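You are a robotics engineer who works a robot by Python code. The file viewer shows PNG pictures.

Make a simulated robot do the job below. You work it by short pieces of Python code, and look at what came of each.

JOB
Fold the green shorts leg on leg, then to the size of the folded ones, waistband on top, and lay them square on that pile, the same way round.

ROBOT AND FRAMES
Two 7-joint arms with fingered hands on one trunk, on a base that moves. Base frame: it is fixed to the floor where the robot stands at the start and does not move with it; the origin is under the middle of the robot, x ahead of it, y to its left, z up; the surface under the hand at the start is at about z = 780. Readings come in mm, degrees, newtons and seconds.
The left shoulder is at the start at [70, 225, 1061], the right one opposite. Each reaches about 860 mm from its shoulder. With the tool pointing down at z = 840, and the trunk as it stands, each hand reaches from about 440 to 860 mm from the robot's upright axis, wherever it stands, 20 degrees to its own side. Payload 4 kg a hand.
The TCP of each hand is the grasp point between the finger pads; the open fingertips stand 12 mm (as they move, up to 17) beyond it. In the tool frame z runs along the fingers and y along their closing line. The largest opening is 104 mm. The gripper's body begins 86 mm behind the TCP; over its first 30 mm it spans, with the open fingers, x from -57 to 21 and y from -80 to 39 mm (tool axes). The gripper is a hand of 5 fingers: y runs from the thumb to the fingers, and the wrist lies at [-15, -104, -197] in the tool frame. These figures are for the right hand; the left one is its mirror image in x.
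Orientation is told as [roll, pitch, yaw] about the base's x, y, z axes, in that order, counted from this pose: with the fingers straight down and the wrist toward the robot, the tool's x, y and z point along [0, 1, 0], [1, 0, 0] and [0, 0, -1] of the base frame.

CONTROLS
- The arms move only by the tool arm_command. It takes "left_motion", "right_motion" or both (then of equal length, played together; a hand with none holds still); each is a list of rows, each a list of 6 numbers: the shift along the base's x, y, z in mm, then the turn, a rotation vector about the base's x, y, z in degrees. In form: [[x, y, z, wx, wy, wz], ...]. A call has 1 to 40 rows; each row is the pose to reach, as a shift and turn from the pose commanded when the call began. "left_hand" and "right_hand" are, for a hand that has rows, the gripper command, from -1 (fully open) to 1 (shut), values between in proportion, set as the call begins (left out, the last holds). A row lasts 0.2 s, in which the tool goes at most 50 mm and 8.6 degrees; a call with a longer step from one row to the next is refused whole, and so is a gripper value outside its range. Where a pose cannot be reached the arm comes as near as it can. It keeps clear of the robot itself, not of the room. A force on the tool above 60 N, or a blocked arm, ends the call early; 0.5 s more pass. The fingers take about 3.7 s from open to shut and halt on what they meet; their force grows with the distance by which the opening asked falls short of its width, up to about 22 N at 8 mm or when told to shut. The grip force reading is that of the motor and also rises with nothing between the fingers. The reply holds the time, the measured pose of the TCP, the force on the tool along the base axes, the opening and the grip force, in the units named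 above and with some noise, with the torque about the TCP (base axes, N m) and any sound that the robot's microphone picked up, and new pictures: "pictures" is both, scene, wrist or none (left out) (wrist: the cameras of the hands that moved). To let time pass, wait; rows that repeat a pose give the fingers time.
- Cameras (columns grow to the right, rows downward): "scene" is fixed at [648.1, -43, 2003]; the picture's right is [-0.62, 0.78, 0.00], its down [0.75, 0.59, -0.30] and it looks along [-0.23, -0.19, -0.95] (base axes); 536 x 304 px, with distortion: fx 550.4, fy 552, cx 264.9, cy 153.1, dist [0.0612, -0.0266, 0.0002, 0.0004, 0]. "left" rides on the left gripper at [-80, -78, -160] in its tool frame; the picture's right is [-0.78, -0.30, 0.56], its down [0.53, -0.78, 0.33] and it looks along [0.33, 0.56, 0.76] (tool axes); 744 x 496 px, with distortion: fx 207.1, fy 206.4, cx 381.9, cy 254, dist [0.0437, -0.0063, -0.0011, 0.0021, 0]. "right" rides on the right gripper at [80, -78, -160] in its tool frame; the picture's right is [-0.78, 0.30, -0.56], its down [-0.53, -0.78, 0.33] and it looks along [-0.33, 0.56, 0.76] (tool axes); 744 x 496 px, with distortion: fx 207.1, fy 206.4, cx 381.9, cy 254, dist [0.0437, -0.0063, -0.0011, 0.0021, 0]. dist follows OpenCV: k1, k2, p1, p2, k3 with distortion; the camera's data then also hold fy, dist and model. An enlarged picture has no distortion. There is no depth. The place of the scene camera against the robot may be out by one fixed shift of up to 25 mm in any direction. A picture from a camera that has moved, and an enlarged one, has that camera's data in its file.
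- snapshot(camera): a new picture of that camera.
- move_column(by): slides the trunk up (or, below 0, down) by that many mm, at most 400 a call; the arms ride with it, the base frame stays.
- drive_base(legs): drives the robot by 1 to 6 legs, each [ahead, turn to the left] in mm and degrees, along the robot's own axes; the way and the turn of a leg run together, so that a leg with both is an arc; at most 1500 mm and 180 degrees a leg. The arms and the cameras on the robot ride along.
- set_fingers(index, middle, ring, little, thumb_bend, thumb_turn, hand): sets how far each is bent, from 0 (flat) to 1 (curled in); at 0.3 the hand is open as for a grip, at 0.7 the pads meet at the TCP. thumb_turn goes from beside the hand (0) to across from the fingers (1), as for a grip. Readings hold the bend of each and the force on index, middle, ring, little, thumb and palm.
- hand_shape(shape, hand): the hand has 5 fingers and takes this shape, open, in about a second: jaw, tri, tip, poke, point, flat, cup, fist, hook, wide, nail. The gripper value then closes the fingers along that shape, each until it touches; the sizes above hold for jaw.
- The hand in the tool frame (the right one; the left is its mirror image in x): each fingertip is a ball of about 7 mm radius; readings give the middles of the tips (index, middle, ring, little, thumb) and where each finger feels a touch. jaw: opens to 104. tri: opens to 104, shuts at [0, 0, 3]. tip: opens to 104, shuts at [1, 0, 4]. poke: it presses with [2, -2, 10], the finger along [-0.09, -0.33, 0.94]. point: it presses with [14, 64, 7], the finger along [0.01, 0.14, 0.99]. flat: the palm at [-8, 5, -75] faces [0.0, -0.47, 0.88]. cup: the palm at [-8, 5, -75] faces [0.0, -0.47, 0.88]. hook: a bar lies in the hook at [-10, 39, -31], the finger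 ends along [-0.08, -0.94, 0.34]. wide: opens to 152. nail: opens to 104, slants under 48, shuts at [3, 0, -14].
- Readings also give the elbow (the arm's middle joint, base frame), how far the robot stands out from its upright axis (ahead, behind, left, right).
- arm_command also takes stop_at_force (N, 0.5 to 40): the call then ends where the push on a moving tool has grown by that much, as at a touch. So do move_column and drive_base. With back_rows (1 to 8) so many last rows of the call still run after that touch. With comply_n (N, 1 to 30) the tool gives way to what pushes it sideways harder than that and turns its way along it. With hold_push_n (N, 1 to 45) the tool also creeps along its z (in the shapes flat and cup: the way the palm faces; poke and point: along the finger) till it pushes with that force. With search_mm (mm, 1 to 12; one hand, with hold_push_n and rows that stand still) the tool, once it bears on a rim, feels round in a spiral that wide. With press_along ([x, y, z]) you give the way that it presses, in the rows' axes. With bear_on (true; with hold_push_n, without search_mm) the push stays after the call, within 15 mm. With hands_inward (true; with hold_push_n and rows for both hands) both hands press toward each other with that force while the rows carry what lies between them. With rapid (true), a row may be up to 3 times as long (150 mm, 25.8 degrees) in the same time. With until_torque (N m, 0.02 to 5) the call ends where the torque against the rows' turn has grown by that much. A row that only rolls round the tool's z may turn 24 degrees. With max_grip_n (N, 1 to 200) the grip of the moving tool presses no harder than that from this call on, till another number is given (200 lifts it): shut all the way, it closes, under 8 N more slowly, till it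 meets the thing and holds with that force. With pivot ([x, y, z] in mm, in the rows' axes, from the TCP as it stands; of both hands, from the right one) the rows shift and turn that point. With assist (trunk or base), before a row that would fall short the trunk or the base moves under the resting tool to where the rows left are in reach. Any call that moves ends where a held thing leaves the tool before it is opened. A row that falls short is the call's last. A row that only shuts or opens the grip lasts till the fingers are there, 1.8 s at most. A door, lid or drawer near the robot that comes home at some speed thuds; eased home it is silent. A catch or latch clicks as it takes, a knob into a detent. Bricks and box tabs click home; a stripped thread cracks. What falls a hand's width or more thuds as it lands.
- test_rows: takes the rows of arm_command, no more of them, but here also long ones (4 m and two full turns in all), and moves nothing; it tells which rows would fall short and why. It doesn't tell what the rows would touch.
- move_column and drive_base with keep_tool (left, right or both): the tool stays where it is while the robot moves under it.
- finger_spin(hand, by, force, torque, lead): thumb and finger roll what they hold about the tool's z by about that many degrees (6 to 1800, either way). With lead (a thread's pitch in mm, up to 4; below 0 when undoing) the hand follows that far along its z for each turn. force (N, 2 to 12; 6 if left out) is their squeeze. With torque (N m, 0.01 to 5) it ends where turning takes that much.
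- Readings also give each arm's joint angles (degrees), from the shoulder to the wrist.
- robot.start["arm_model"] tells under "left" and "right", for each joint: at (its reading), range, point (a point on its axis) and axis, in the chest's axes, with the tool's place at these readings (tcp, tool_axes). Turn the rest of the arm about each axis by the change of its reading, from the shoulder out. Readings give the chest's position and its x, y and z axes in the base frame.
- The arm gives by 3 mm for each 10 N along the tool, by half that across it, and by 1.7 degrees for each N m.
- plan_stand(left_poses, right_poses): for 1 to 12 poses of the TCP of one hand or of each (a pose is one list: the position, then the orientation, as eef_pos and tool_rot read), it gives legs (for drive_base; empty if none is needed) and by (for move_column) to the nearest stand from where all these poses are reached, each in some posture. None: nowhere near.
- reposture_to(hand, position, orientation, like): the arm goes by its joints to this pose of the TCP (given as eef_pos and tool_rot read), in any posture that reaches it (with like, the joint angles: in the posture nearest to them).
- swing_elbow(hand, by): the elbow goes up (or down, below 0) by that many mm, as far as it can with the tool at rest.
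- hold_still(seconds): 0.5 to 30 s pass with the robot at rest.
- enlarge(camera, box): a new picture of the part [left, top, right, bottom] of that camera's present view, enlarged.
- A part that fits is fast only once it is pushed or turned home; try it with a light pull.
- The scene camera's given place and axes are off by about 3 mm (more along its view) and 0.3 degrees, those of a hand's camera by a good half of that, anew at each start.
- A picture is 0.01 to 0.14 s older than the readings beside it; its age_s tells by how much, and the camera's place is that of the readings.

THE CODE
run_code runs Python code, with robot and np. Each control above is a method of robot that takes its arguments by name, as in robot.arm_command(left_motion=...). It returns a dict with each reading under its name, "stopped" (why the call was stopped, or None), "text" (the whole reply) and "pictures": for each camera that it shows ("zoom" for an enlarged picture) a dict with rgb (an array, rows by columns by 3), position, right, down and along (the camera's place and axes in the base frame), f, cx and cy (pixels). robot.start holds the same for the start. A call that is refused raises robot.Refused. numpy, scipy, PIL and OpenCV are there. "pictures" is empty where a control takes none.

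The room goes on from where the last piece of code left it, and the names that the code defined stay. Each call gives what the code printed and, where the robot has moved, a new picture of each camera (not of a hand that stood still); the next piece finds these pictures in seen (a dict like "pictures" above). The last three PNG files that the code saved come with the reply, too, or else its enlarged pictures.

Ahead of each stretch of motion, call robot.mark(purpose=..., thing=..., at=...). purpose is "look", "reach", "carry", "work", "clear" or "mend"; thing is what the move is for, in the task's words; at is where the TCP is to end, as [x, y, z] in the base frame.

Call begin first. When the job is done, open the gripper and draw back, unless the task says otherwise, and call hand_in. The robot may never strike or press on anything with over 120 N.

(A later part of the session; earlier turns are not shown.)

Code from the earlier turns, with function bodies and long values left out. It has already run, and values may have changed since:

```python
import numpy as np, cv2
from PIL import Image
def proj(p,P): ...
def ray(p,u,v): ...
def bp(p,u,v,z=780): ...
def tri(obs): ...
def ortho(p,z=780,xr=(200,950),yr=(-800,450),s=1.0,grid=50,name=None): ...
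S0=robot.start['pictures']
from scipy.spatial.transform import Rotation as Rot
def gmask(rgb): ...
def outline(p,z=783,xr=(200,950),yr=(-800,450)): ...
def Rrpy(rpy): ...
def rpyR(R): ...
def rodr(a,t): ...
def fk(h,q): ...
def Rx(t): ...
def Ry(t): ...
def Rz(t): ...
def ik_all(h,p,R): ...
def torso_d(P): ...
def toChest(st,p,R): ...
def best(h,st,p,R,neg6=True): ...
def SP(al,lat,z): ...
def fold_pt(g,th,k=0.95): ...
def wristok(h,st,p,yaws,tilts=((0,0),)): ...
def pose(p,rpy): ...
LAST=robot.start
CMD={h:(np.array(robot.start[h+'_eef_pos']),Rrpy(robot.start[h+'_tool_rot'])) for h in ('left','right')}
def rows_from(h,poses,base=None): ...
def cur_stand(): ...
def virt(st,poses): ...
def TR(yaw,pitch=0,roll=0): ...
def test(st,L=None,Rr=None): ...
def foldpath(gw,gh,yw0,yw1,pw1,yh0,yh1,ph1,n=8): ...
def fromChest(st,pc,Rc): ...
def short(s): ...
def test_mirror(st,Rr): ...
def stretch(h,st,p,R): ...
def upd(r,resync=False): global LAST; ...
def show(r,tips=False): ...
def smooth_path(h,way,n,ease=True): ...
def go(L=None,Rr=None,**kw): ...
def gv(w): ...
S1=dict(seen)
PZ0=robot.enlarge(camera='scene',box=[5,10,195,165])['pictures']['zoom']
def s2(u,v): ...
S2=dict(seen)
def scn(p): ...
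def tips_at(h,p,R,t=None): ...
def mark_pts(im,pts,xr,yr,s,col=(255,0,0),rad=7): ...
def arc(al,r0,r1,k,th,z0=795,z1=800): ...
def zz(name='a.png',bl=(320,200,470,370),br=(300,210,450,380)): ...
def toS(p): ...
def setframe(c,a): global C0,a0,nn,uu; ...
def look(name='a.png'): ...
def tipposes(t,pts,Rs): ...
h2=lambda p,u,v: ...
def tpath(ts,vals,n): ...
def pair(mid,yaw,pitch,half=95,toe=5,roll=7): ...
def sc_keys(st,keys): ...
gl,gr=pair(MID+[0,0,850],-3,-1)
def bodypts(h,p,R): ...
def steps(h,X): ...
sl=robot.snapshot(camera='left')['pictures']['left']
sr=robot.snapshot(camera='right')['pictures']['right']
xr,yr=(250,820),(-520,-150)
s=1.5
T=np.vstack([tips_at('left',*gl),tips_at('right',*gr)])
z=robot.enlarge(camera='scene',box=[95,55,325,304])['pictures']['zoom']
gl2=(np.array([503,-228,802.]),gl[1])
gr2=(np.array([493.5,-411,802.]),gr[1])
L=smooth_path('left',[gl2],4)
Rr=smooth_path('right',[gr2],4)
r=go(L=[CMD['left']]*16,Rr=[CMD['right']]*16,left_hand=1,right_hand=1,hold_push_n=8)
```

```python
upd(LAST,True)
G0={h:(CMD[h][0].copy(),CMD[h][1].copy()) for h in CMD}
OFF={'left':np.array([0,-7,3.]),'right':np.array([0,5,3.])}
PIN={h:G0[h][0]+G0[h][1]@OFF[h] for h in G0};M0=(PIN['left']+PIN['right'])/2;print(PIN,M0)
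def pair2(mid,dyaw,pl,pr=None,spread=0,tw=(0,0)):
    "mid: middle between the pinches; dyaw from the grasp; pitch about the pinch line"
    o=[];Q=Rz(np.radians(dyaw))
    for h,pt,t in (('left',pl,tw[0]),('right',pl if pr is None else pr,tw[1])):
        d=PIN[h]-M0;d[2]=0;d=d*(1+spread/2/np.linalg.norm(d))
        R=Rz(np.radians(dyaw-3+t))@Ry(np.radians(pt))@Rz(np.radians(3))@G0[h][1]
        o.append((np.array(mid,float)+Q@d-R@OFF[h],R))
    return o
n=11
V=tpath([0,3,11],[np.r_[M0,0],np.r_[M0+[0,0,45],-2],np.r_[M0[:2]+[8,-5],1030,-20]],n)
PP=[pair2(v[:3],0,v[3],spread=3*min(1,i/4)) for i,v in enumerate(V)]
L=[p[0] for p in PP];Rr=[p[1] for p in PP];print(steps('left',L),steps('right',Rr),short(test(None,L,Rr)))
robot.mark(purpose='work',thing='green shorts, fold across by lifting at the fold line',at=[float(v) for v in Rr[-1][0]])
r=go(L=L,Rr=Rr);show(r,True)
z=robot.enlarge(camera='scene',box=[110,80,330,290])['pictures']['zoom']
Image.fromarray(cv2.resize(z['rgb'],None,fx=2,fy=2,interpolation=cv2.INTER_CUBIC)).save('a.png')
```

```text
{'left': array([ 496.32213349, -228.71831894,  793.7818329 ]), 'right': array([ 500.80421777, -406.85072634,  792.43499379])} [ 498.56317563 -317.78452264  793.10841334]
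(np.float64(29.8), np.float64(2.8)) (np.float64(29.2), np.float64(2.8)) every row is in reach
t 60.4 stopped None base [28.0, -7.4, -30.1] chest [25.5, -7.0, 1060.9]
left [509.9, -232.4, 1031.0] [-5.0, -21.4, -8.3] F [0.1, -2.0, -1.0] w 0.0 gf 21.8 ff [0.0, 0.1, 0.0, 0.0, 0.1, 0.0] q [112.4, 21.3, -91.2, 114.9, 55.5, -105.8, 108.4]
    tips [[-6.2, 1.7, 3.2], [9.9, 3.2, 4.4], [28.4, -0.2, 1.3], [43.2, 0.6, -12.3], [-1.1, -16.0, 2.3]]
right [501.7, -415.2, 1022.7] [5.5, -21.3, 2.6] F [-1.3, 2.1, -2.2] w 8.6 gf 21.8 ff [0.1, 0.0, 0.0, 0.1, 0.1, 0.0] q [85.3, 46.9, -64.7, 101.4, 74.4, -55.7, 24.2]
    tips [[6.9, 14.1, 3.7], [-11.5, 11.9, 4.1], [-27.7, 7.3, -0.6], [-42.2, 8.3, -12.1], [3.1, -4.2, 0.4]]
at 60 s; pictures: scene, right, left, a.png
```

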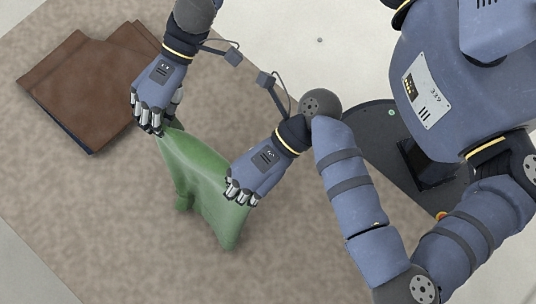

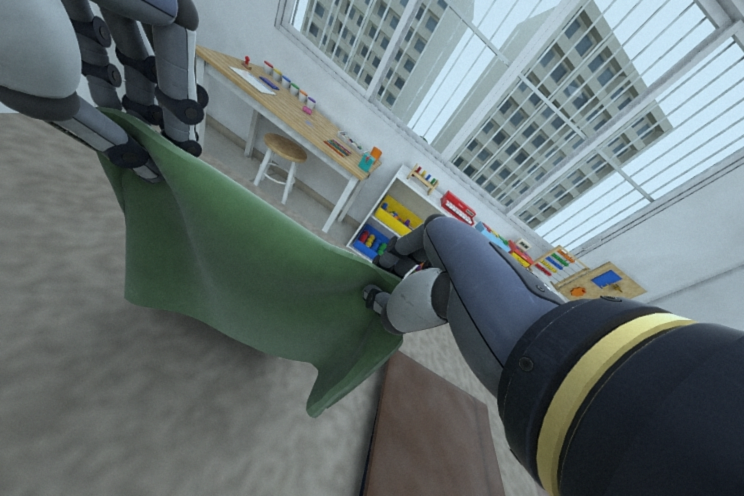

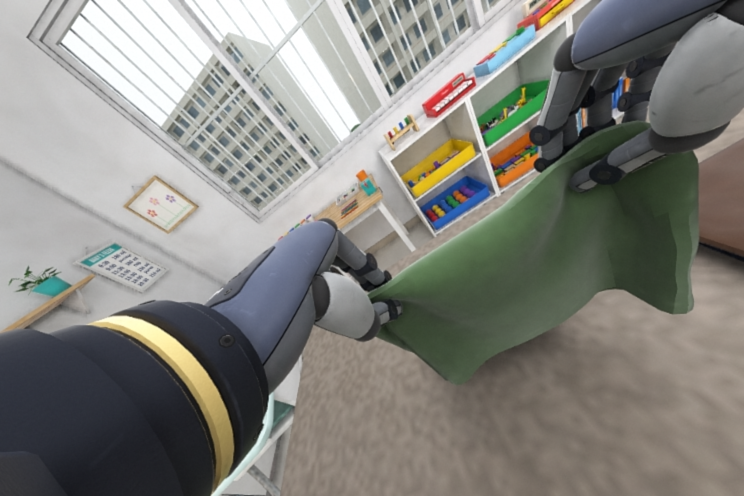

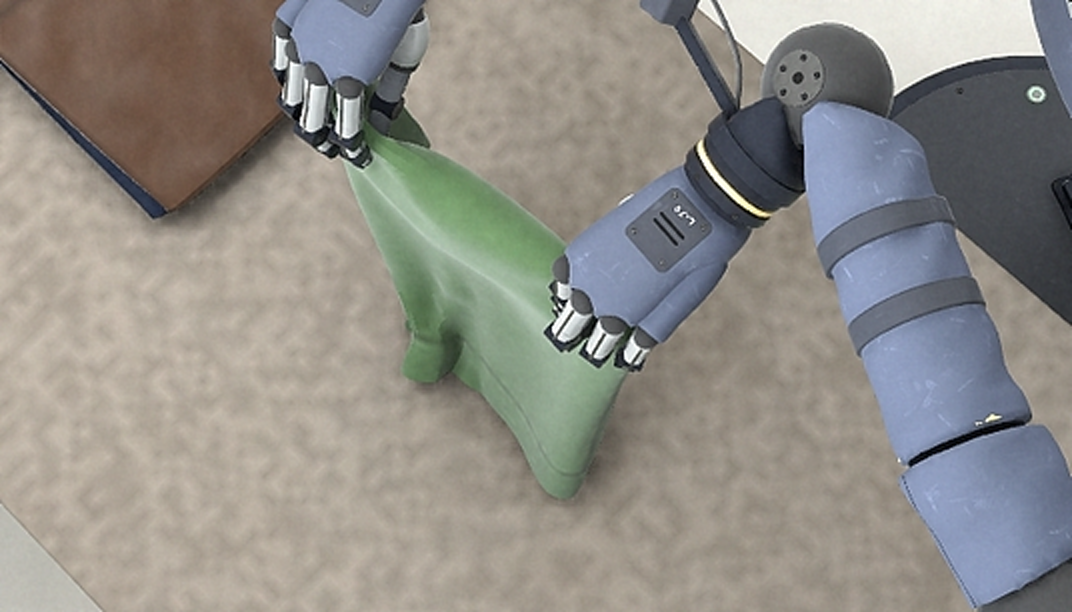

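```python
upd(LAST,True)
robot.mark(purpose='carry',thing='folded green shorts, to the pile',at=[190,-730,1092])
r=upd(robot.move_column(by=70),True);show(r)
r=upd(robot.drive_base(legs=[[0,-38],[128,0]]),True);show(r,True)
S3=dict(seen)
```

```text
t 61.8 stopped None base [28.0, -7.4, -30.1] chest [26.0, -7.3, 1131.2]
left [510.2, -232.4, 1099.9] [-5.0, -21.3, -8.3] F [1.3, -2.8, 0.6] w 0.0 gf 21.6 ff [0.0, 0.1, 0.1, 0.0, 0.0, 0.0] q [112.3, 21.4, -91.3, 115.1, 55.4, -105.7, 108.6]
right [502.4, -415.7, 1091.8] [5.1, -21.5, 2.7] F [-1.9, 1.6, -1.8] w 8.6 gf 21.9 ff [0.0, 0.0, 0.0, 0.1, 0.1, 0.0] q [85.1, 46.9, -64.6, 101.6, 73.9, -55.6, 24.1]
t 66.5 stopped stopped in leg 1: the robot was blocked (the scanner: something stands in the base's way); the commanded pose is now the measured one base [23.4, -8.4, -44.0] chest [25.4, -7.1, 1131.1]
left [441.3, -342.4, 1100.2] [-5.1, -21.4, -22.2] F [0.4, -2.8, 0.1] w 0.0 gf 22.0 ff [0.0, 0.0, 0.0, 0.0, 0.0, 0.0] q [112.3, 21.3, -91.3, 115.0, 55.4, -105.7, 108.5]
    tips [[-6.2, 1.7, 3.2], [9.9, 3.2, 4.4], [28.4, -0.2, 1.3], [43.2, 0.6, -12.3], [-2.2, -15.6, 3.0]]
right [389.6, -518.1, 1092.7] [5.1, -21.5, -11.2] F [0.6, 2.0, -1.9] w 8.6 gf 21.9 ff [0.0, 0.0, 0.0, 0.0, 0.0, 0.1] q [85.1, 46.9, -64.6, 101.5, 74.0, -55.6, 24.1]
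    tips [[6.9, 14.1, 3.7], [-11.7, 12.2, 5.5], [-27.7, 7.3, -0.6], [-42.2, 8.3, -12.1], [3.1, -4.2, 0.4]]
at 67 s; pictures: scene, right, left
```

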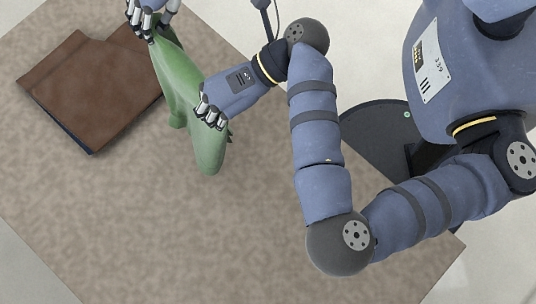

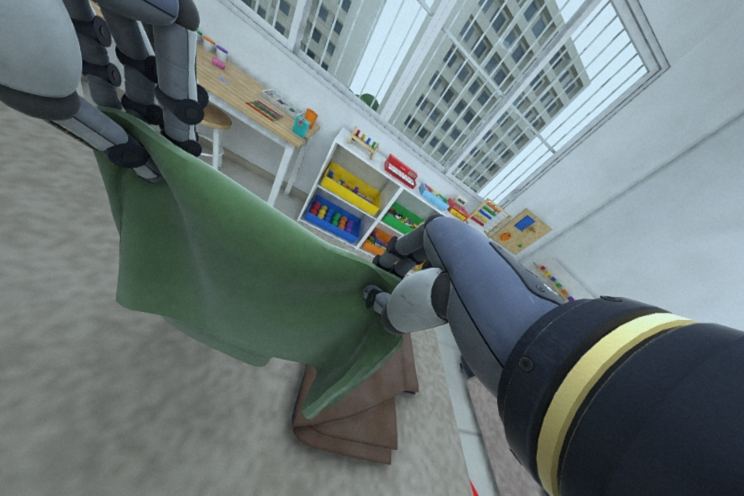

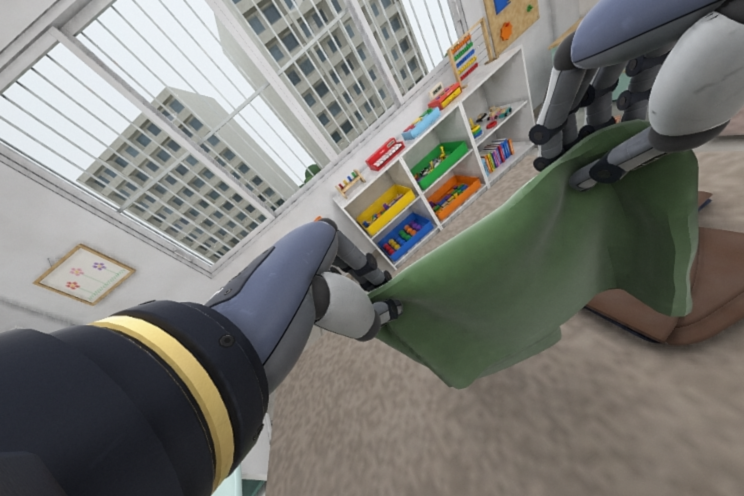

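```python
print(r['text'])
s=robot.snapshot(camera='scene')['pictures']['scene']
dif=np.abs(cv2.GaussianBlur(s['rgb'],(3,3),0).astype(int)-cv2.GaussianBlur(S2['scene']['rgb'],(3,3),0).astype(int)).clip(0,60)*4
Image.fromarray(np.vstack([s['rgb'],dif.astype(np.uint8)])).save('b.png')
import glob;print(sorted(glob.glob('*'))[-40:])
print('button',tri([(scn(S0['scene']),464,185),(scn(S2['scene']),443,218)]))
i1=ortho(scn(S0['scene']),z=250,xr=(-400,400),yr=(-400,400),s=0.8,grid=100)
i2=ortho(S1['right'],z=250,xr=(-400,400),yr=(-400,400),s=0.8,grid=100)
Image.fromarray(np.hstack([i1,i2])).save('a.png')
```

```text
time: 66.5
left_eef_pos: [441.3, -342.4, 1100.2]
left_tool_rot: [-5.1, -21.4, -22.2]
left_force: [0.4, -2.8, 0.1]
left_torque: [0.41, 0.25, 0.02]
left_grip_width: 0.0
left_finger_force: 22.0
left_shape: jaw
left_bend: [0.7, 0.71, 0.71, 0.72, 0.63, 1.0]
left_finger forces: [0.0, 0.0, 0.0, 0.0, 0.0, 0.0]
left_fingertips: [[-6.2, 1.7, 3.2], [9.9, 3.2, 4.4], [28.4, -0.2, 1.3], [43.2, 0.6, -12.3], [-2.2, -15.6, 3.0]]
left_joint angles: [112.3, 21.3, -91.3, 115.0, 55.4, -105.7, 108.5]
left_elbow: [511.9, -24.0, 1250.0]
right_eef_pos: [389.6, -518.1, 1092.7]
right_tool_rot: [5.1, -21.5, -11.2]
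right_force: [0.6, 2.0, -1.9]
right_torque: [-0.13, -0.07, -0.09]
right_grip_width: 8.6
right_finger_force: 21.9
right_shape: jaw
right_bend: [0.64, 0.66, 0.71, 0.71, 0.68, 1.0]
right_finger forces: [0.0, 0.0, 0.0, 0.0, 0.0, 0.1]
right_fingertips: [[6.9, 14.1, 3.7], [-11.7, 12.2, 5.5], [-27.7, 7.3, -0.6], [-42.2, 8.3, -12.1], [3.1, -4.2, 0.4]]
right_joint angles: [85.1, 46.9, -64.6, 101.5, 74.0, -55.6, 24.1]
right_elbow: [-69.0, -547.0, 1120.0]
trunk travel left (down, up): [-626.0, 314.0]
robot x, y, heading: [23.4, -8.4, -44.0]
stands out: [670.0, 270.0, 380.0, 530.0]
chest position: [25.4, -7.1, 1131.1]
chest axes: [[0.7181, -0.6959, -0.0005], [0.6959, 0.7181, 0.0001], [0.0003, -0.0004, 1.0]]
stops so far: 1
stopped in leg 1: the robot was blocked (the scanner: something stands in the base's way); the commanded pose is now the measured one
['a.png', 'b.png', 'c.png', 'now.json', 'o_left.png', 'o_right.png', 'o_scene.png', 'pics', 'printed.txt', 'z1.png', 'z2.png', 'z3.png']
button (array([ 659.5,  -38.9, 2001.6]), array([0., 0.]))
at 67 s; pictures: b.png, a.png
```

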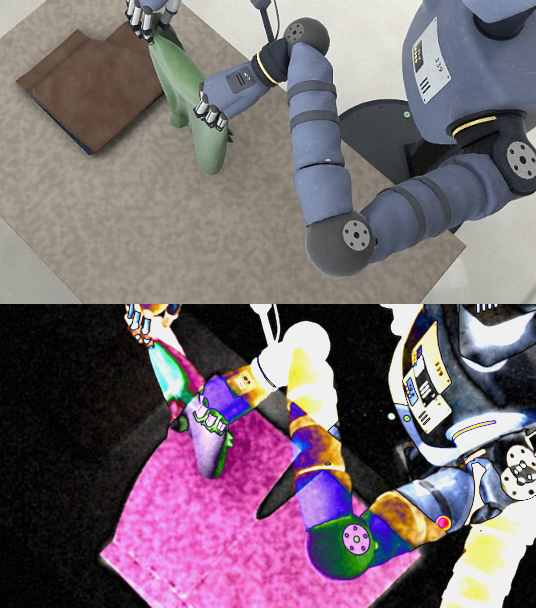

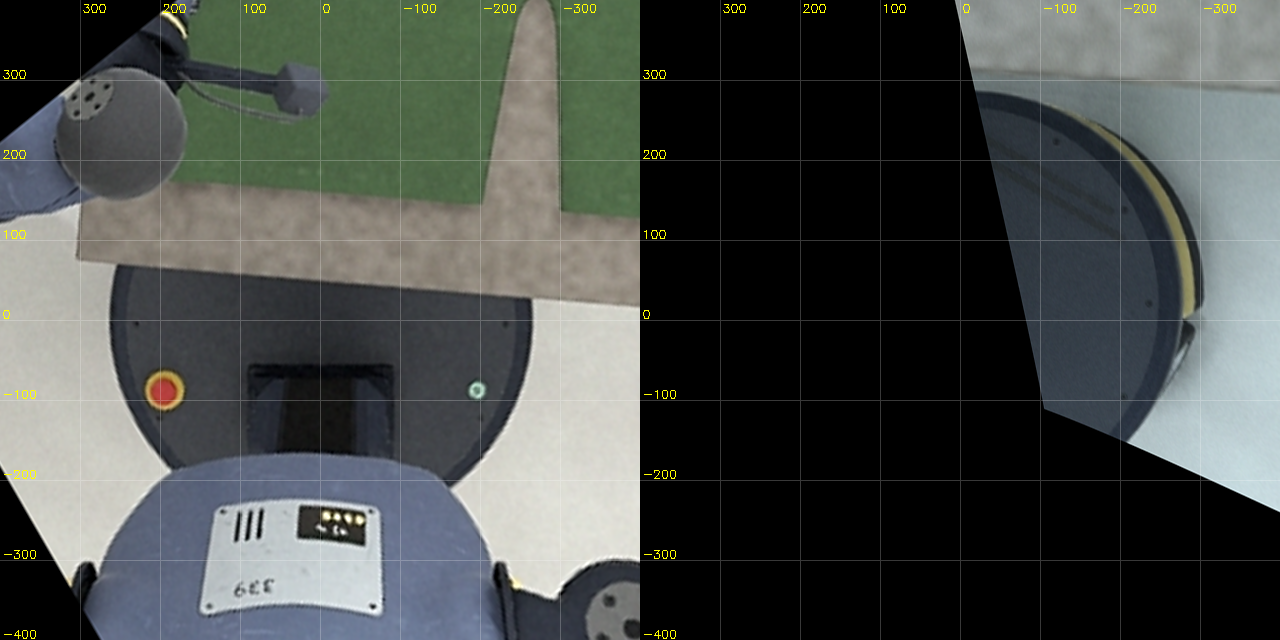

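```python
p=S1['right'];crop=p['rgb'][270:350,290:430];Image.fromarray(cv2.resize(crop,None,fx=7,fy=7,interpolation=cv2.INTER_CUBIC)).save('a.png')
i1=ortho(p,z=780,xr=(100,950),yr=(-1100,-300),s=0.8,grid=100);i2=ortho(p,z=0,xr=(0,400),yr=(-1150,-750),s=1.7,grid=50)
Image.fromarray(np.hstack([i1,i2])).save('b.png')
import os;print(sorted(os.listdir('pics'))[:200])
```

```text
['000_left.json', '000_left.png', '000_right.json', '000_right.png', '000_scene.json', '000_scene.png', '001_left.json', '001_left.png', '001_right.json', '001_right.png', '001_scene.json', '001_scene.png', '002_zoom.json', '002_zoom.png', '003_zoom.json', '003_zoom.png', '004_zoom.json', '004_zoom.png', '005_zoom.json', '005_zoom.png', '006_zoom.json', '006_zoom.png', '007_zoom.json', '007_zoom.png', '008_zoom.json', '008_zoom.png', '009_zoom.json', '009_zoom.png', '010_zoom.json', '010_zoom.png', '011_zoom.json', '011_zoom.png', '012_zoom.json', '012_zoom.png', '013_zoom.json', '013_zoom.png', '014_zoom.json', '014_zoom.png', '016_left.json', '016_left.png', '016_right.json', '016_right.png', '016_scene.json', '016_scene.png', '019_left.json', '019_left.png', '019_right.json', '019_right.png', '019_scene.json', '019_scene.png', '038_left.json', '038_left.png', '038_right.json', '038_right.png', '038_scene.json', '038_scene.png', '045_left.json', '045_left.png', '045_right.json', '045_right.png', '045_scene.json', '045_scene.png', '052_left.json', '052_left.png', '052_right.json', '052_right.png', '052_scene.json', '052_scene.png', '095_left.json', '095_left.png', '095_right.json', '095_right.png', '095_scene.json', '095_scene.png', '096_scene.json', '096_scene.png', '098_left.json', '098_left.png', '098_right.json', '098_right.png', '098_scene.json', '098_scene.png', '099_zoom.json', '099_zoom.png',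 '100_zoom.json', '100_zoom.png', '101_zoom.json', '101_zoom.png', '103_left.json', '103_left.png', '103_right.json', '103_right.png', '103_scene.json', '103_scene.png', '104_zoom.json', '104_zoom.png', '106_left.json', '106_left.png', '106_right.json', '106_right.png', '106_scene.json', '106_scene.png', '107_left.json', '107_left.png', '108_right.json', '108_right.png', '112_left.json', '112_left.png', '112_right.json', '112_right.png', '112_scene.json', '112_scene.png', '115_left.json', '115_left.png', '115_right.json', '115_right.png', '115_scene.json', '115_scene.png', '117_zoom.json', '117_zoom.png', '118_zoom.json', '118_zoom.png', '119_left.json', '119_left.png', '119_right.json', '119_right.png', '119_scene.json', '119_scene.png', '121_zoom.json', '121_zoom.png', '122_zoom.json', '122_zoom.png', '123_left.json', '123_left.png', '123_right.json', '123_right.png', '123_scene.json', '123_scene.png', '125_left.json', '125_left.png', '125_right.json', '125_right.png', '125_scene.json', '125_scene.png', '127_zoom.json', '127_zoom.png', '128_left.json', '128_left.png', '128_right.json', '128_right.png', '128_scene.json', '128_scene.png', '129_zoom.json', '129_zoom.png', '130_zoom.json', '130_zoom.png', '131_zoom.json', '131_zoom.png', '132_zoom.json', '132_zoom.png', '135_zoom.json', '135_zoom.png', '136_zoom.json', '136_zoom.png', '137_left.json', '137_left.png', '137_right.json', '137_right.png', '137_scene.json', '137_scene.png', '141_zoom.json', '141_zoom.png', '142_zoom.json', '142_zoom.png', '143_left.json', '143_left.png', '143_right.json', '143_right.png', '143_scene.json', '143_scene.png', '144_zoom.json', '144_zoom.png', '145_zoom.json', '145_zoom.png', '146_zoom.json', '146_zoom.png', '148_left.json', '148_left.png', '148_right.json', '148_right.png', '148_scene.json',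 '148_scene.png', '150_zoom.json', '150_zoom.png', '151_zoom.json', '151_zoom.png', '152_left.json', '152_left.png', '152_right.json', '152_right.png']
at 67 s; pictures: a.png, b.png
```

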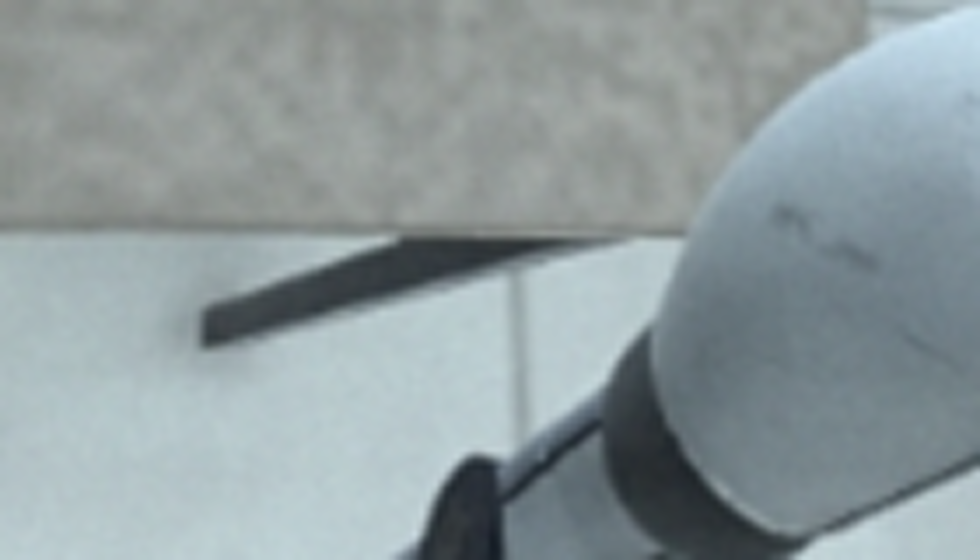

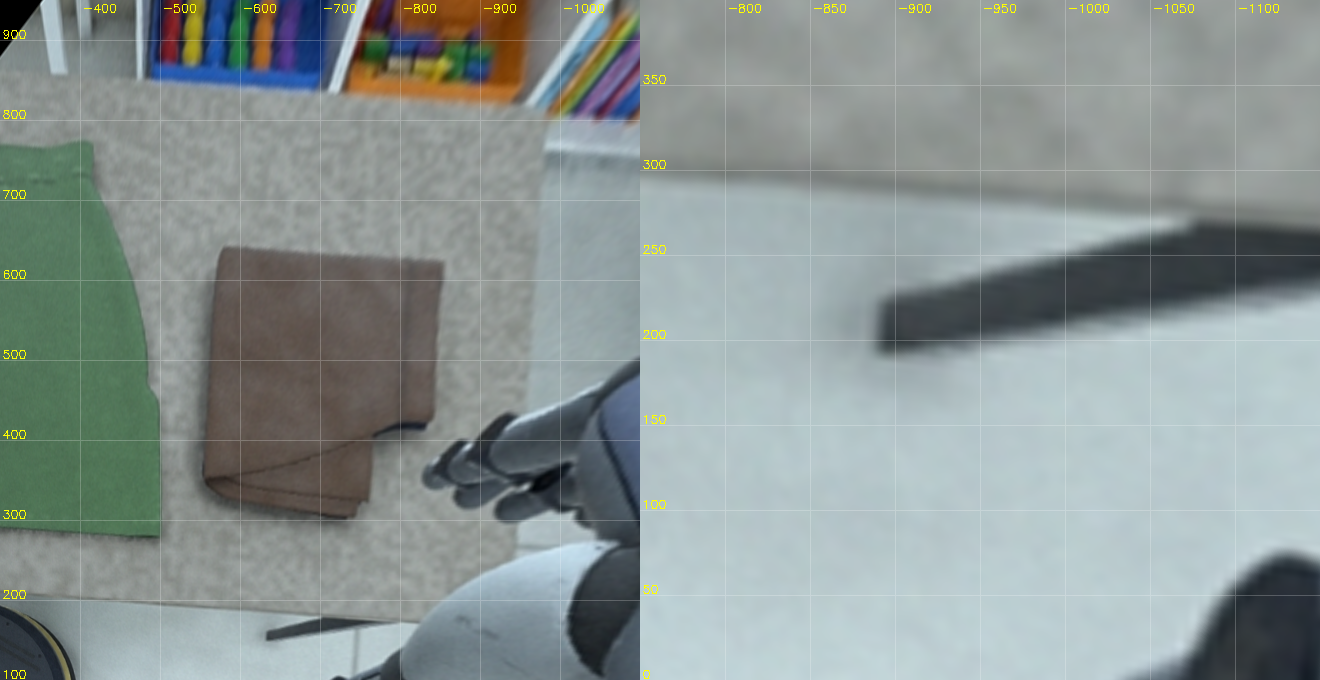

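```python
robot.mark(purpose='carry',thing='folded green shorts, to the pile, round the table leg',at=[290,-760,1092])
r=upd(robot.drive_base(legs=[[-80,0],[0,-28],[240,12]]),True);show(r,True)
S3=dict(seen)
```

```text
t 71.2 stopped None base [69.6, -170.3, -59.0] chest [67.3, -167.0, 1131.2]
left [380.7, -599.6, 1100.2] [-5.0, -21.4, -37.4] F [-2.0, -3.0, -0.9] w 0.0 gf 21.6 ff [0.0, 0.0, 0.1, 0.0, 0.0, 0.1] q [112.2, 21.4, -91.3, 115.1, 55.3, -105.7, 108.5]
    tips [[-6.2, 1.7, 3.2], [10.0, 1.9, 3.9], [28.4, -0.2, 1.3], [43.2, 0.6, -12.3], [-2.2, -15.6, 3.0]]
right [284.5, -755.9, 1093.1] [5.1, -21.6, -26.4] F [-0.3, 3.0, -1.9] w 8.5 gf 21.9 ff [0.1, 0.0, 0.0, 0.0, 0.0, 0.0] q [85.1, 46.9, -64.5, 101.5, 74.0, -55.7, 24.1]
    tips [[6.9, 14.1, 3.7], [-11.7, 12.2, 5.5], [-27.7, 7.3, -0.6], [-42.2, 8.3, -12.1], [3.1, -4.2, 0.4]]
at 71 s; pictures: scene, right, left
```

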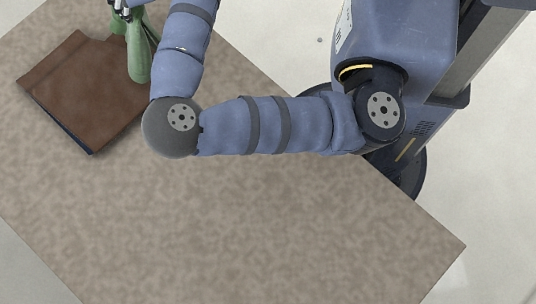

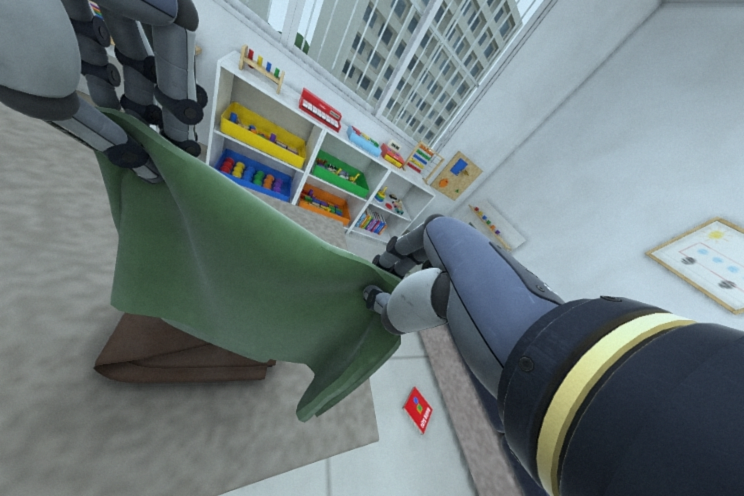

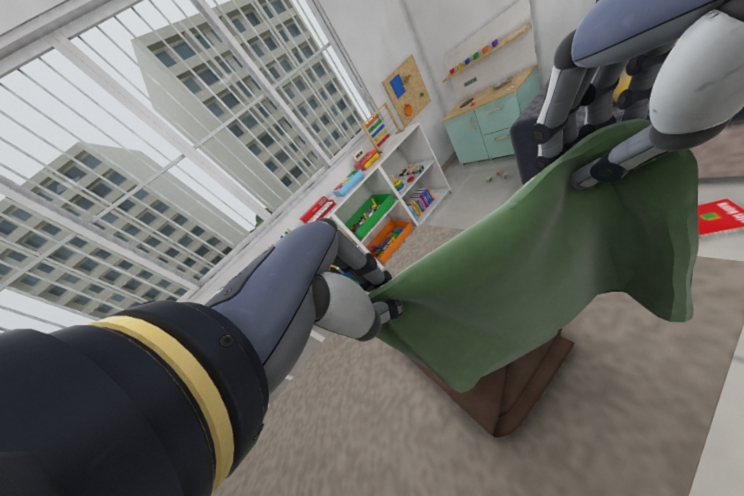

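```python
a=robot.enlarge(camera='left',box=[400,290,620,460])['pictures']['zoom'];b=robot.enlarge(camera='right',box=[80,280,400,450])['pictures']['zoom']
Image.fromarray(a['rgb']).save('a.png');Image.fromarray(b['rgb']).save('b.png')
old=[(334.5,-550.5),(309,-741),(291.5,-727),(607,-573),(592,-833),(401,-815)]
xr,yr=(200,680),(-920,-480);s=1.3
Image.fromarray(np.hstack([mark_pts(ortho(p,z=812,xr=xr,yr=yr,s=s),old,xr,yr,s,rad=3) for p in (S3['left'],S3['right'],scn(S3['scene']))])).save('c.png')
ZA,ZB=a,b
```

```text
at 75 s; pictures: a.png, b.png, c.png
```

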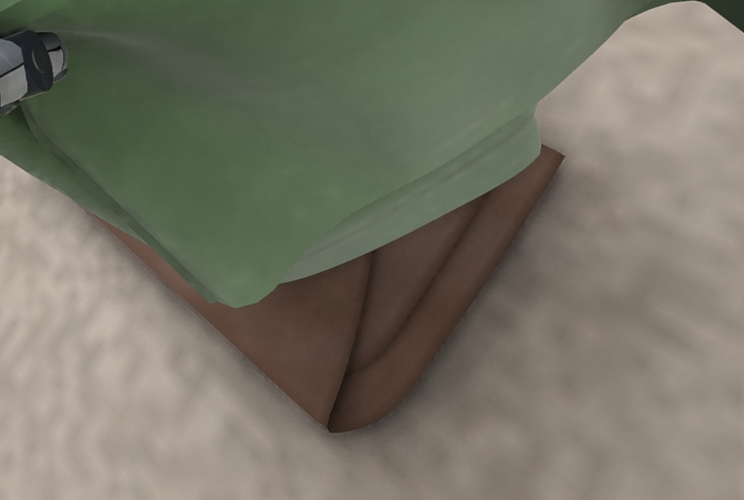

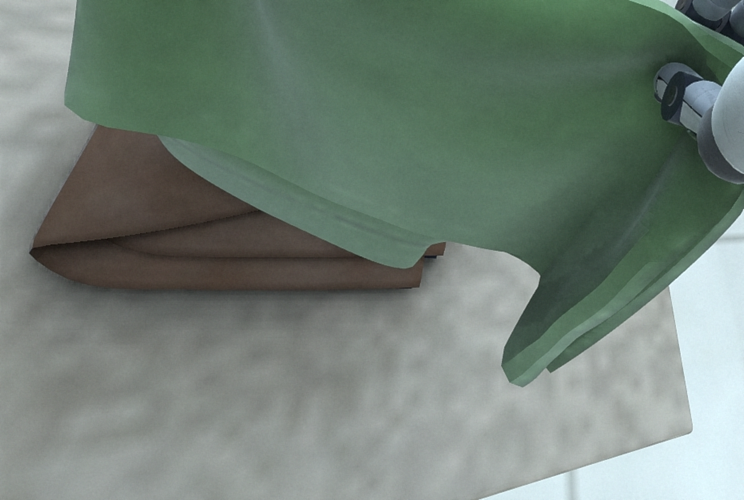

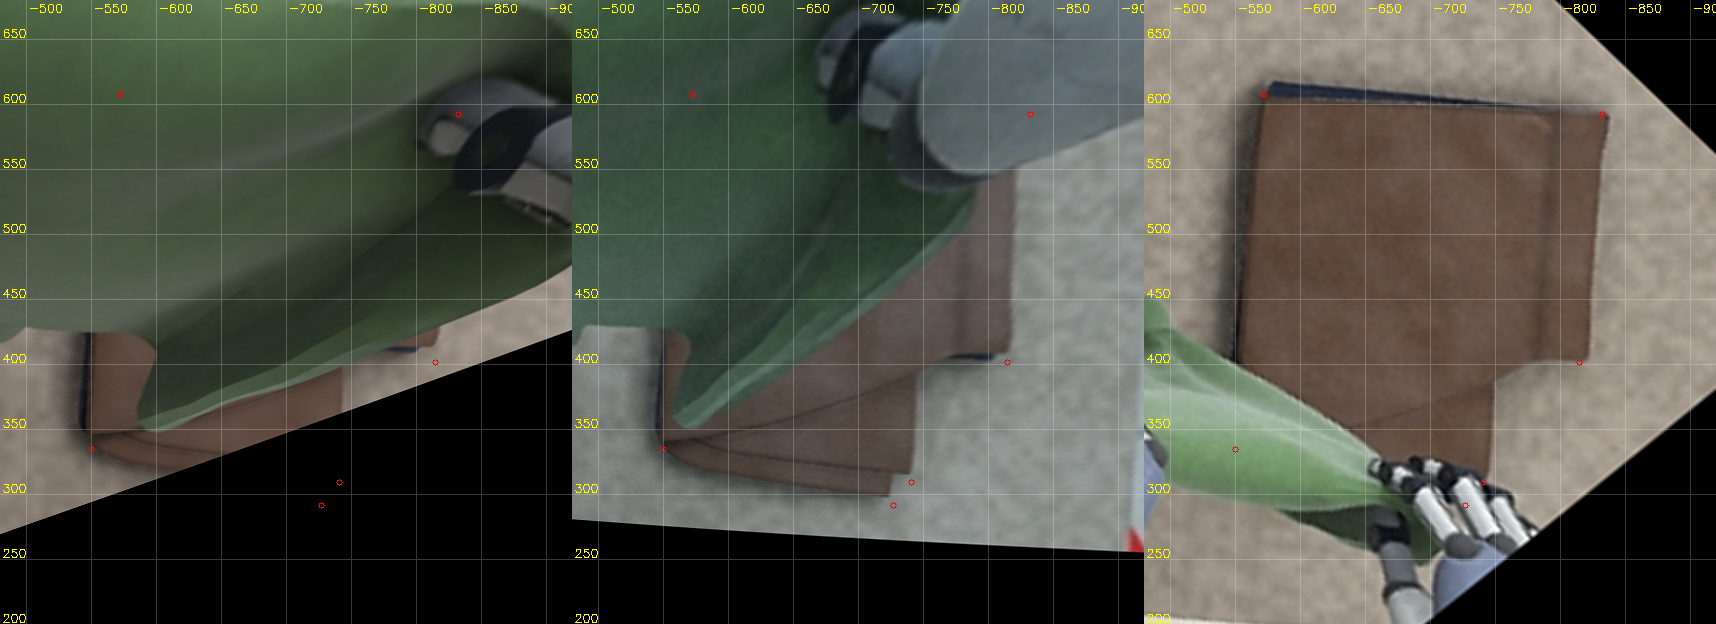

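```python
S4={k:robot.snapshot(camera=k)['pictures'][k] for k in ('left','right','scene')}
Image.fromarray(np.hstack([mark_pts(ortho(p,z=812,xr=xr,yr=yr,s=s),old,xr,yr,s,rad=3) for p in (S4['left'],S4['right'],scn(S4['scene']))])).save('c.png')
print('fold near',tri([(ZA,329,429),(ZB,31,250)]),'hem2',tri([(ZA,564,156),(ZB,419,287)]),'hem1',bp(ZB,443,254,811))
print('table corner',bp(ZB,692,432,779))
print('leg outer corner',tri([(S4['left'],688,321),(ZB,522,386)]))
print('leg inner corner',tri([(ZA,240,307),(ZB,66,104)]))
print('flute valley',tri([(S4['left'],624,291),(ZB,520,253)]))
print('waist outer corner',tri([(ZA,539,155),(ZB,408,268)]))
upd(LAST,True)
for h in CMD: print(h,CMD[h][0]+CMD[h][1]@OFF[h])
```

```text
fold near (array([ 346.3, -553.2,  806.2]), array([2.1, 2.1])) hem2 (array([ 307.8, -738.3,  785.9]), array([2.1, 2.1])) hem1 [ 318.25555491 -745.58250141  811.        ]
table corner [ 174.02114157 -940.20069446  779.        ]
leg outer corner (array([ 224.9, -767. ,  887.1]), array([0.9, 0.9]))
leg inner corner (array([ 350.1, -572.4,  945.2]), array([1.4, 1.4]))
flute valley (array([ 263.3, -733.6,  975.1]), array([1.8, 1.8]))
waist outer corner (array([ 313.3, -725. ,  810.3]), array([1.3, 1.3]))
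left [ 376.22996196 -596.5115298  1094.86332391]
right [ 289.76791955 -758.21728504 1092.16233608]
at 75 s; pictures: c.png
```

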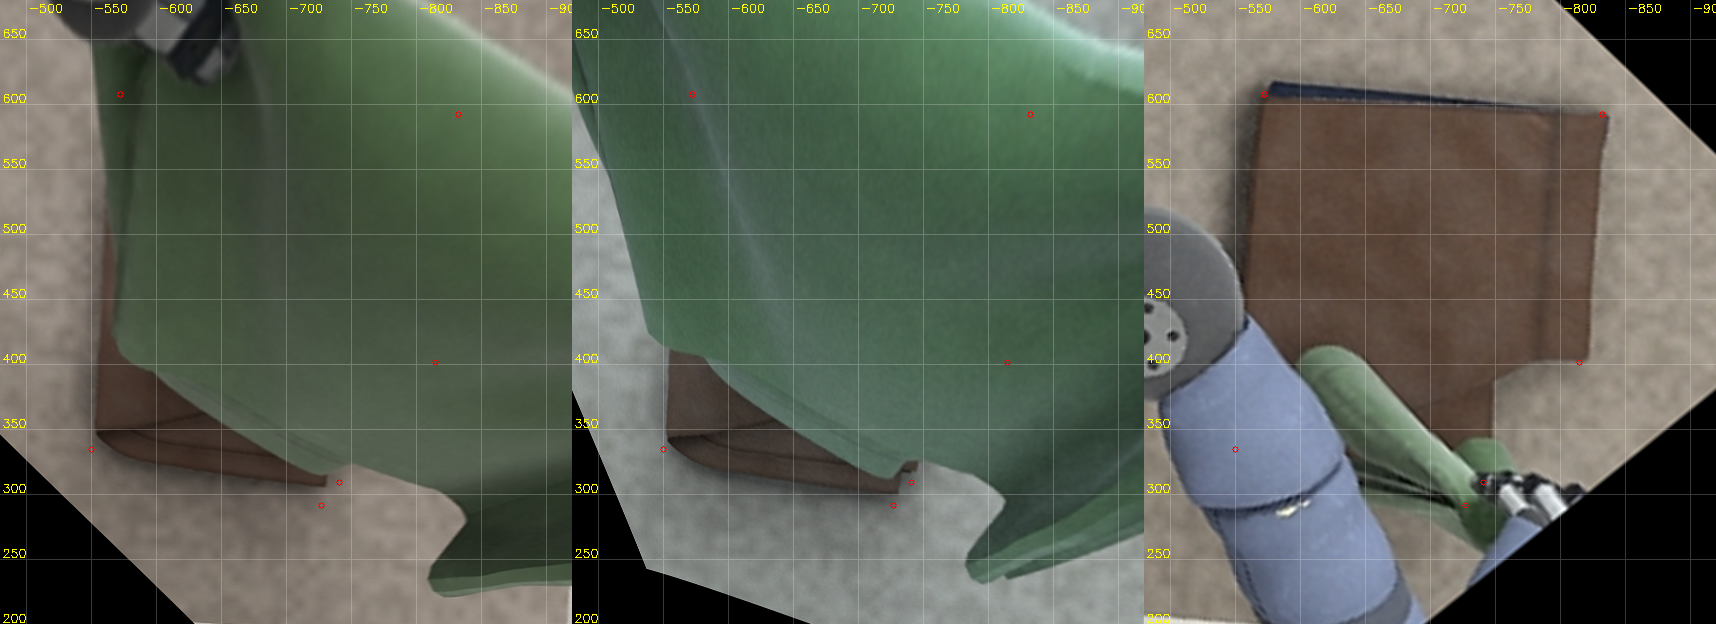

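```python
def scn(p):
    q=dict(p);q['position']=np.array(p['position'])+np.array([22,1,0.]);return q
PILE=np.array([(617.5,-576.5),(602.5,-836.5),(411.5,-818.5),(318.5,-745),(302,-730.5),(345,-554)])
e=np.array([0.075,0.997,0]);MF=np.array([487.4,-593,835.])
DY=-91.8
def LP(back,z): p=MF-e*back;p[2]=z;return p
pc={h:CMD[h][0]+CMD[h][1]@OFF[h] for h in CMD};mid=(pc['left']+pc['right'])/2;dv=pc['left']-pc['right'];d0=PIN['left']-PIN['right']
dy0=np.degrees(np.arctan2(dv[1],dv[0])-np.arctan2(d0[1],d0[0]));print(mid,dy0,np.linalg.norm(dv),np.linalg.norm(d0))
n=16
V=tpath([0,8,16],[np.r_[mid,dy0,-20],[410,-775,1092,-62,-30],np.r_[LP(245,1082),DY,-40]],n)
PP=[pair2(v[:3],v[3],v[4],spread=5) for v in V]
L=[p[0] for p in PP];Rr=[p[1] for p in PP];print(steps('left',L),steps('right',Rr))
fut=[pair2(LP(b,z),DY,-40,spread=5) for b,z in [(200,1020),(100,925),(0,835),(-25,845),(-60,880)]]
print(short(test(None,L+[p[0] for p in fut],Rr+[p[1] for p in fut])))
```

```text
[ 332.99894075 -677.36440742 1093.51282999] -29.574203355442794 183.38956183538727 178.1938764970899
(np.float64(26.7), np.float64(5.2)) (np.float64(11.2), np.float64(5.2))
right hand would fall short: row 21 (row 21: the arm would meet the robot's body; short by 30.0 mm and 0.0 degrees; no clear posture reaches the last pose from here; it does with the base -100.0 mm ahead and 0.0 to the left; it does with the tool turned by [11.0, -7.0, 7.0] degrees about the base axes
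at 75 s; pictures: scene
```

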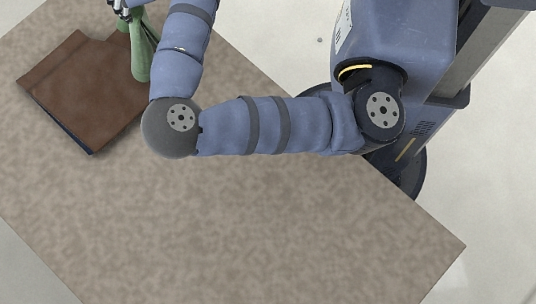

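```python
robot.mark(purpose='carry',thing='folded green shorts, onto the pile',at=[float(v) for v in Rr[-1][0]])
r=go(L=L,Rr=Rr);show(r,True)
```

```text
t 79.4 stopped None base [69.6, -170.3, -59.0] chest [68.2, -167.7, 1131.5]
left [560.8, -841.3, 1088.8] [-3.2, -41.7, -101.3] F [-1.6, -2.8, -0.4] w 0.0 gf 21.7 ff [0.0, 0.1, 0.0, 0.1, 0.1, 0.0] q [86.5, 16.1, -65.2, 33.6, 123.1, -36.4, -53.0]
    tips [[-6.3, 2.5, 4.2], [10.0, 1.9, 3.9], [28.3, -0.2, 0.5], [43.2, 0.6, -12.3], [-2.9, -14.6, 3.3]]
right [377.8, -831.6, 1080.5] [2.9, -42.3, -88.2] F [3.5, 0.2, -3.9] w 8.4 gf 21.6 ff [0.0, 0.0, 0.1, 0.0, 0.0, 0.0] q [84.8, 10.8, -78.1, 79.2, 2.8, -95.4, 83.3]
    tips [[6.9, 14.1, 3.7], [-11.7, 12.2, 5.5], [-27.7, 7.3, -0.6], [-42.2, 8.3, -12.1], [2.3, -2.6, -0.5]]
at 79 s; pictures: scene, right, left
```

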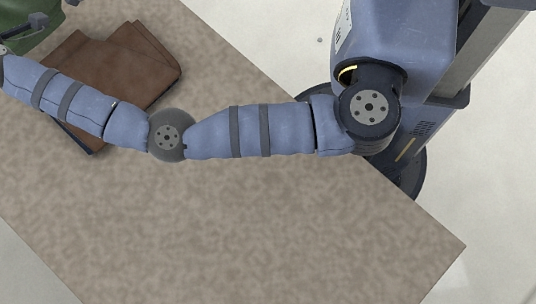

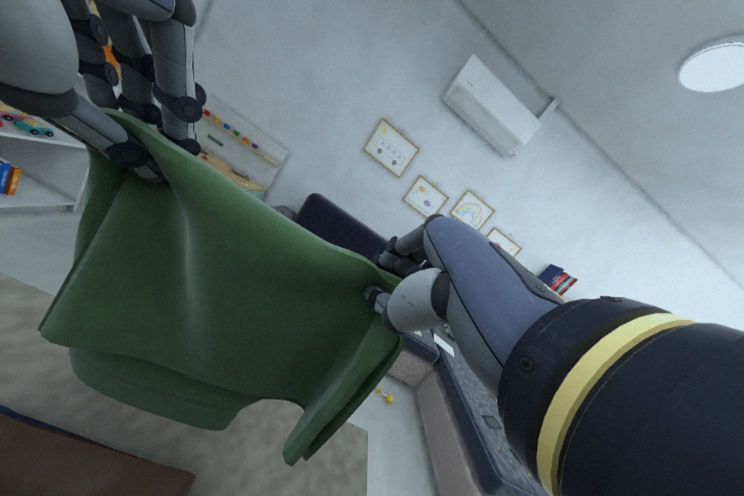

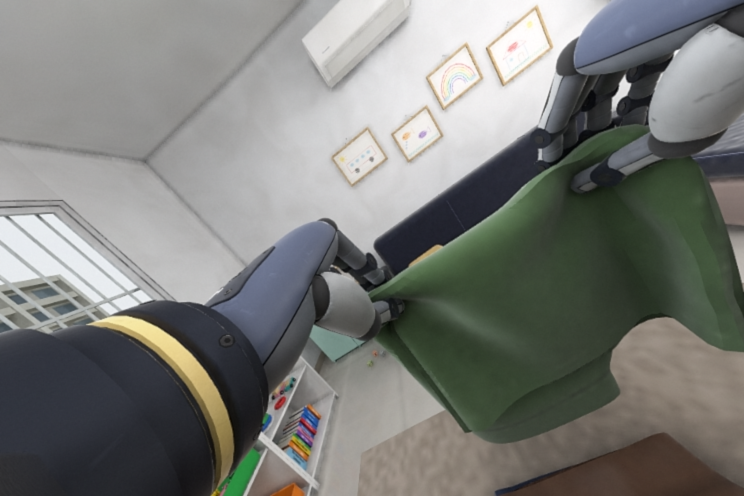

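```python
S5={k:robot.snapshot(camera=k)['pictures'][k] for k in ('left','right','scene')}
ZS=robot.enlarge(camera='scene',box=[0,0,110,80])['pictures']['zoom']
Image.fromarray(cv2.resize(ZS['rgb'],None,fx=2,fy=2,interpolation=cv2.INTER_CUBIC)).save('a.png')
ZA=robot.enlarge(camera='left',box=[440,300,744,496])['pictures']['zoom'];ZB=robot.enlarge(camera='right',box=[20,300,360,496])['pictures']['zoom']
Image.fromarray(ZA['rgb']).save('b.png');Image.fromarray(ZB['rgb']).save('c.png')
```

```text
at 81 s; pictures: a.png, b.png, c.png
```

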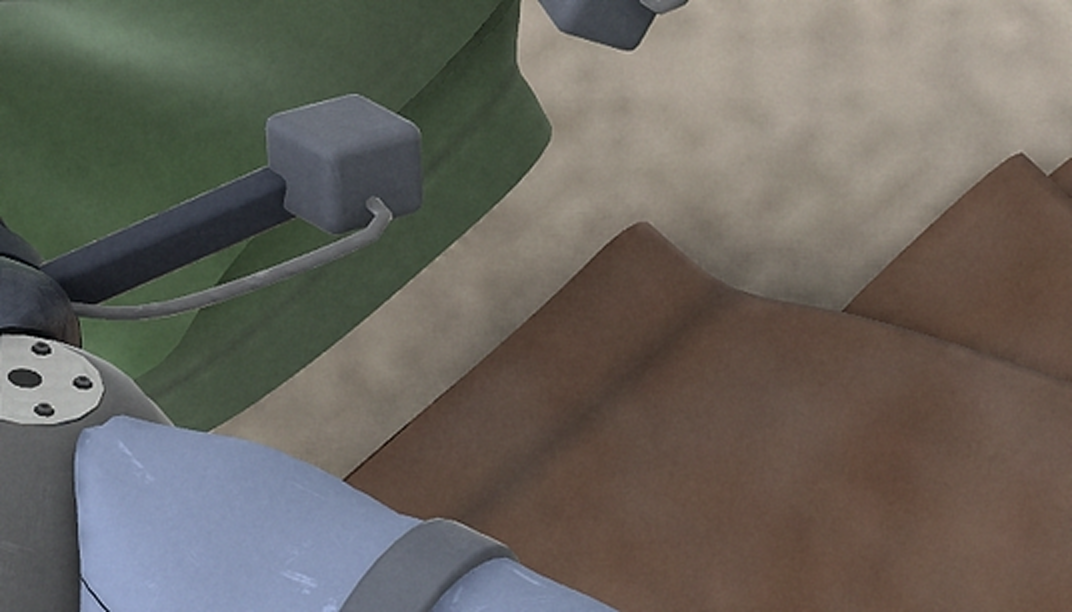

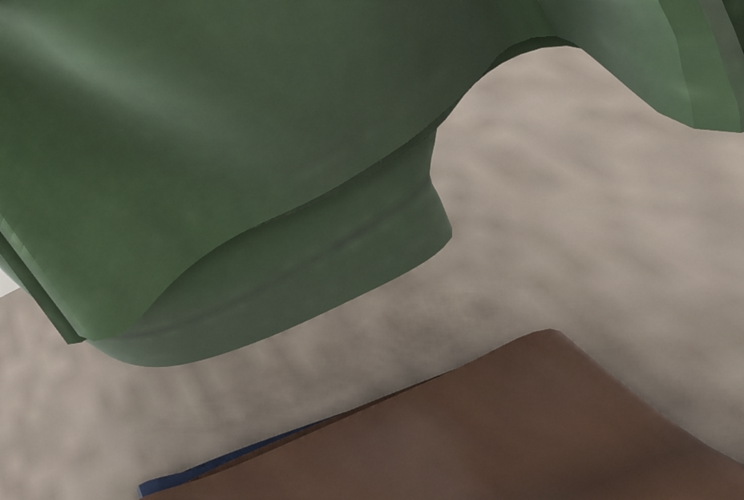

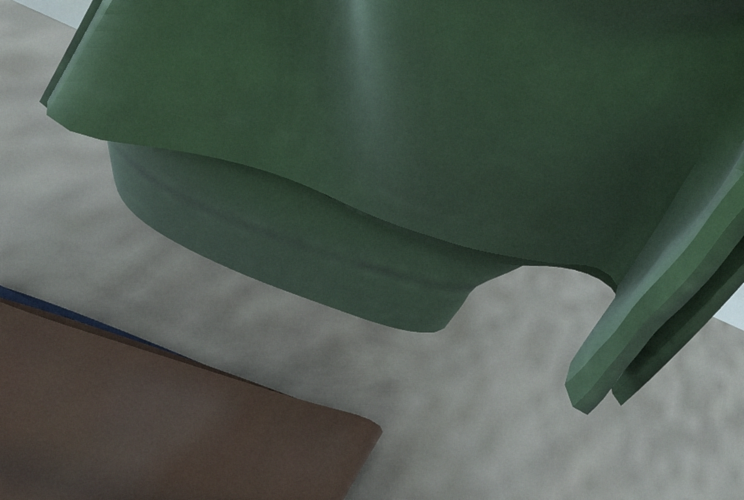

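```python
zs=scn(ZS)
print('pile waist near',tri([h2(zs,641,222),(ZA,553,328),(ZB,382,429)]))
print('green waist outer',tri([h2(zs,551,135),(ZA,452,236),(ZB,442,329)]))
print('green waist seam outer',tri([h2(zs,519,68),(ZA,430,175),(ZB,472,289)]))
print('leg outer',tri([(ZA,720,130),(ZB,587,413)]),'leg inner',tri([(ZA,82,338),(ZB,47,113)]))
# waistband lower edge: intersect scene rays with the plane of the right camera's edge
n1=np.cross(ray(ZB,160,232),ray(ZB,400,328));o=np.array(ZB['position'])
for u,v in [(215,430),(350,340),(500,200)]:
    dd=ray(*h2(zs,u,v));t=((o-zs['position'])@n1)/(dd@n1);print((zs['position']+t*dd).round(0))
for h in CMD: print(h,np.array(LAST[h+'_eef_pos'])+Rrpy(LAST[h+'_tool_rot'])@OFF[h])
```

```text
pile waist near (array([ 415.2, -827.6,  801.6]), array([4.1, 3.2, 2.6]))
green waist outer (array([ 413. , -865.9,  810.2]), array([4.8, 3. , 2. ]))
green waist seam outer (array([ 412.2, -859.8,  855.8]), array([4.7, 2.9, 3.1]))
leg outer (array([ 341.1, -820.3,  865.7]), array([3.1, 3.1])) leg inner (array([ 576.8, -830.1,  915.6]), array([2.2, 2.2]))
[ 554. -831.  874.]
[ 500. -861.  817.]
[ 441. -842.  841.]
left [ 561.26944972 -838.09598803 1081.90696553]
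right [ 378.13120408 -837.30702005 1081.64901089]
at 81 s; pictures: none, as the robot has not moved
```

```python
n=11
V=tpath([0,2.5,5,11],[[245,1082],[216,1076],[178,1040],[75,938]],n)
PP=[pair2(LP(*v),DY,-40,spread=5) for v in V]
L=[p[0] for p in PP];Rr=[p[1] for p in PP];print(V.round(0).tolist(),steps('left',L),short(test(None,L,Rr)))
robot.mark(purpose='carry',thing='folded green shorts, lay them on the pile',at=[397,-594,835])
r=go(L=L,Rr=Rr);show(r)
def lookp(name='a.png',z=822):
    zs=robot.enlarge(camera='scene',box=[0,0,205,170])['pictures']['zoom']
    xr,yr=(240,680),(-900,-500)
    im=ortho(scn(zs),z=z,xr=xr,yr=yr,s=2)
    z0=ortho(scn(PZ0),z=812,xr=xr,yr=yr,s=2,grid=0).astype(int)
    m=((z0[...,0]<150)&(z0.sum(2)>30)&(z0[...,1]<112)).astype(np.uint8);m=cv2.morphologyEx(m,cv2.MORPH_OPEN,np.ones((5,5),np.uint8))
    pts=np.array([[(yr[1]-y)*2,(xr[1]-x)*2] for x,y in PILE2],np.int32);cv2.polylines(im,[pts],True,(255,60,60),1)
    Image.fromarray(im).save(name);return zs
PILE2=[bp(scn(PZ0),(u-.5)/2,(v-.5)/2,812)[:2] for u,v in [(392,562),(91,287),(329,77),(378,113),(437,122),(527,42),(545,52),(564,37),(728,208),(735,250)]]
print(np.round(PILE2).tolist())
zs=lookp()
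```

```text
[[237.0, 1081.0], [223.0, 1078.0], [209.0, 1072.0], [194.0, 1057.0], [178.0, 1040.0], [160.0, 1023.0], [140.0, 1002.0], [119.0, 982.0], [100.0, 963.0], [84.0, 947.0], [75.0, 938.0]] (np.float64(29.4), np.float64(0.0)) every row is in reach
t 83.6 stopped None base [69.6, -170.3, -59.0] chest [68.1, -167.4, 1131.5]
left [573.8, -671.5, 945.4] [-3.2, -41.7, -101.3] F [-1.5, -1.6, -0.4] w 0.0 gf 21.7 ff [0.0, 0.0, 0.0, 0.0, 0.0, 0.0] q [59.9, 49.6, -62.7, 82.3, 124.4, -20.3, -52.8]
right [390.4, -661.6, 936.2] [2.5, -42.0, -87.8] F [2.0, 0.2, -2.9] w 8.4 gf 21.9 ff [0.1, 0.1, 0.1, 0.0, 0.0, 0.0] q [62.9, -0.2, -82.7, 91.0, -18.4, -115.1, 89.1]
[[616.0, -577.0], [602.0, -835.0], [414.0, -823.0], [413.0, -782.0], [395.0, -750.0], [320.0, -744.0], [319.0, -731.0], [304.0, -729.0], [329.0, -573.0], [347.0, -552.0]]
at 84 s; pictures: scene, right, left, a.png
```

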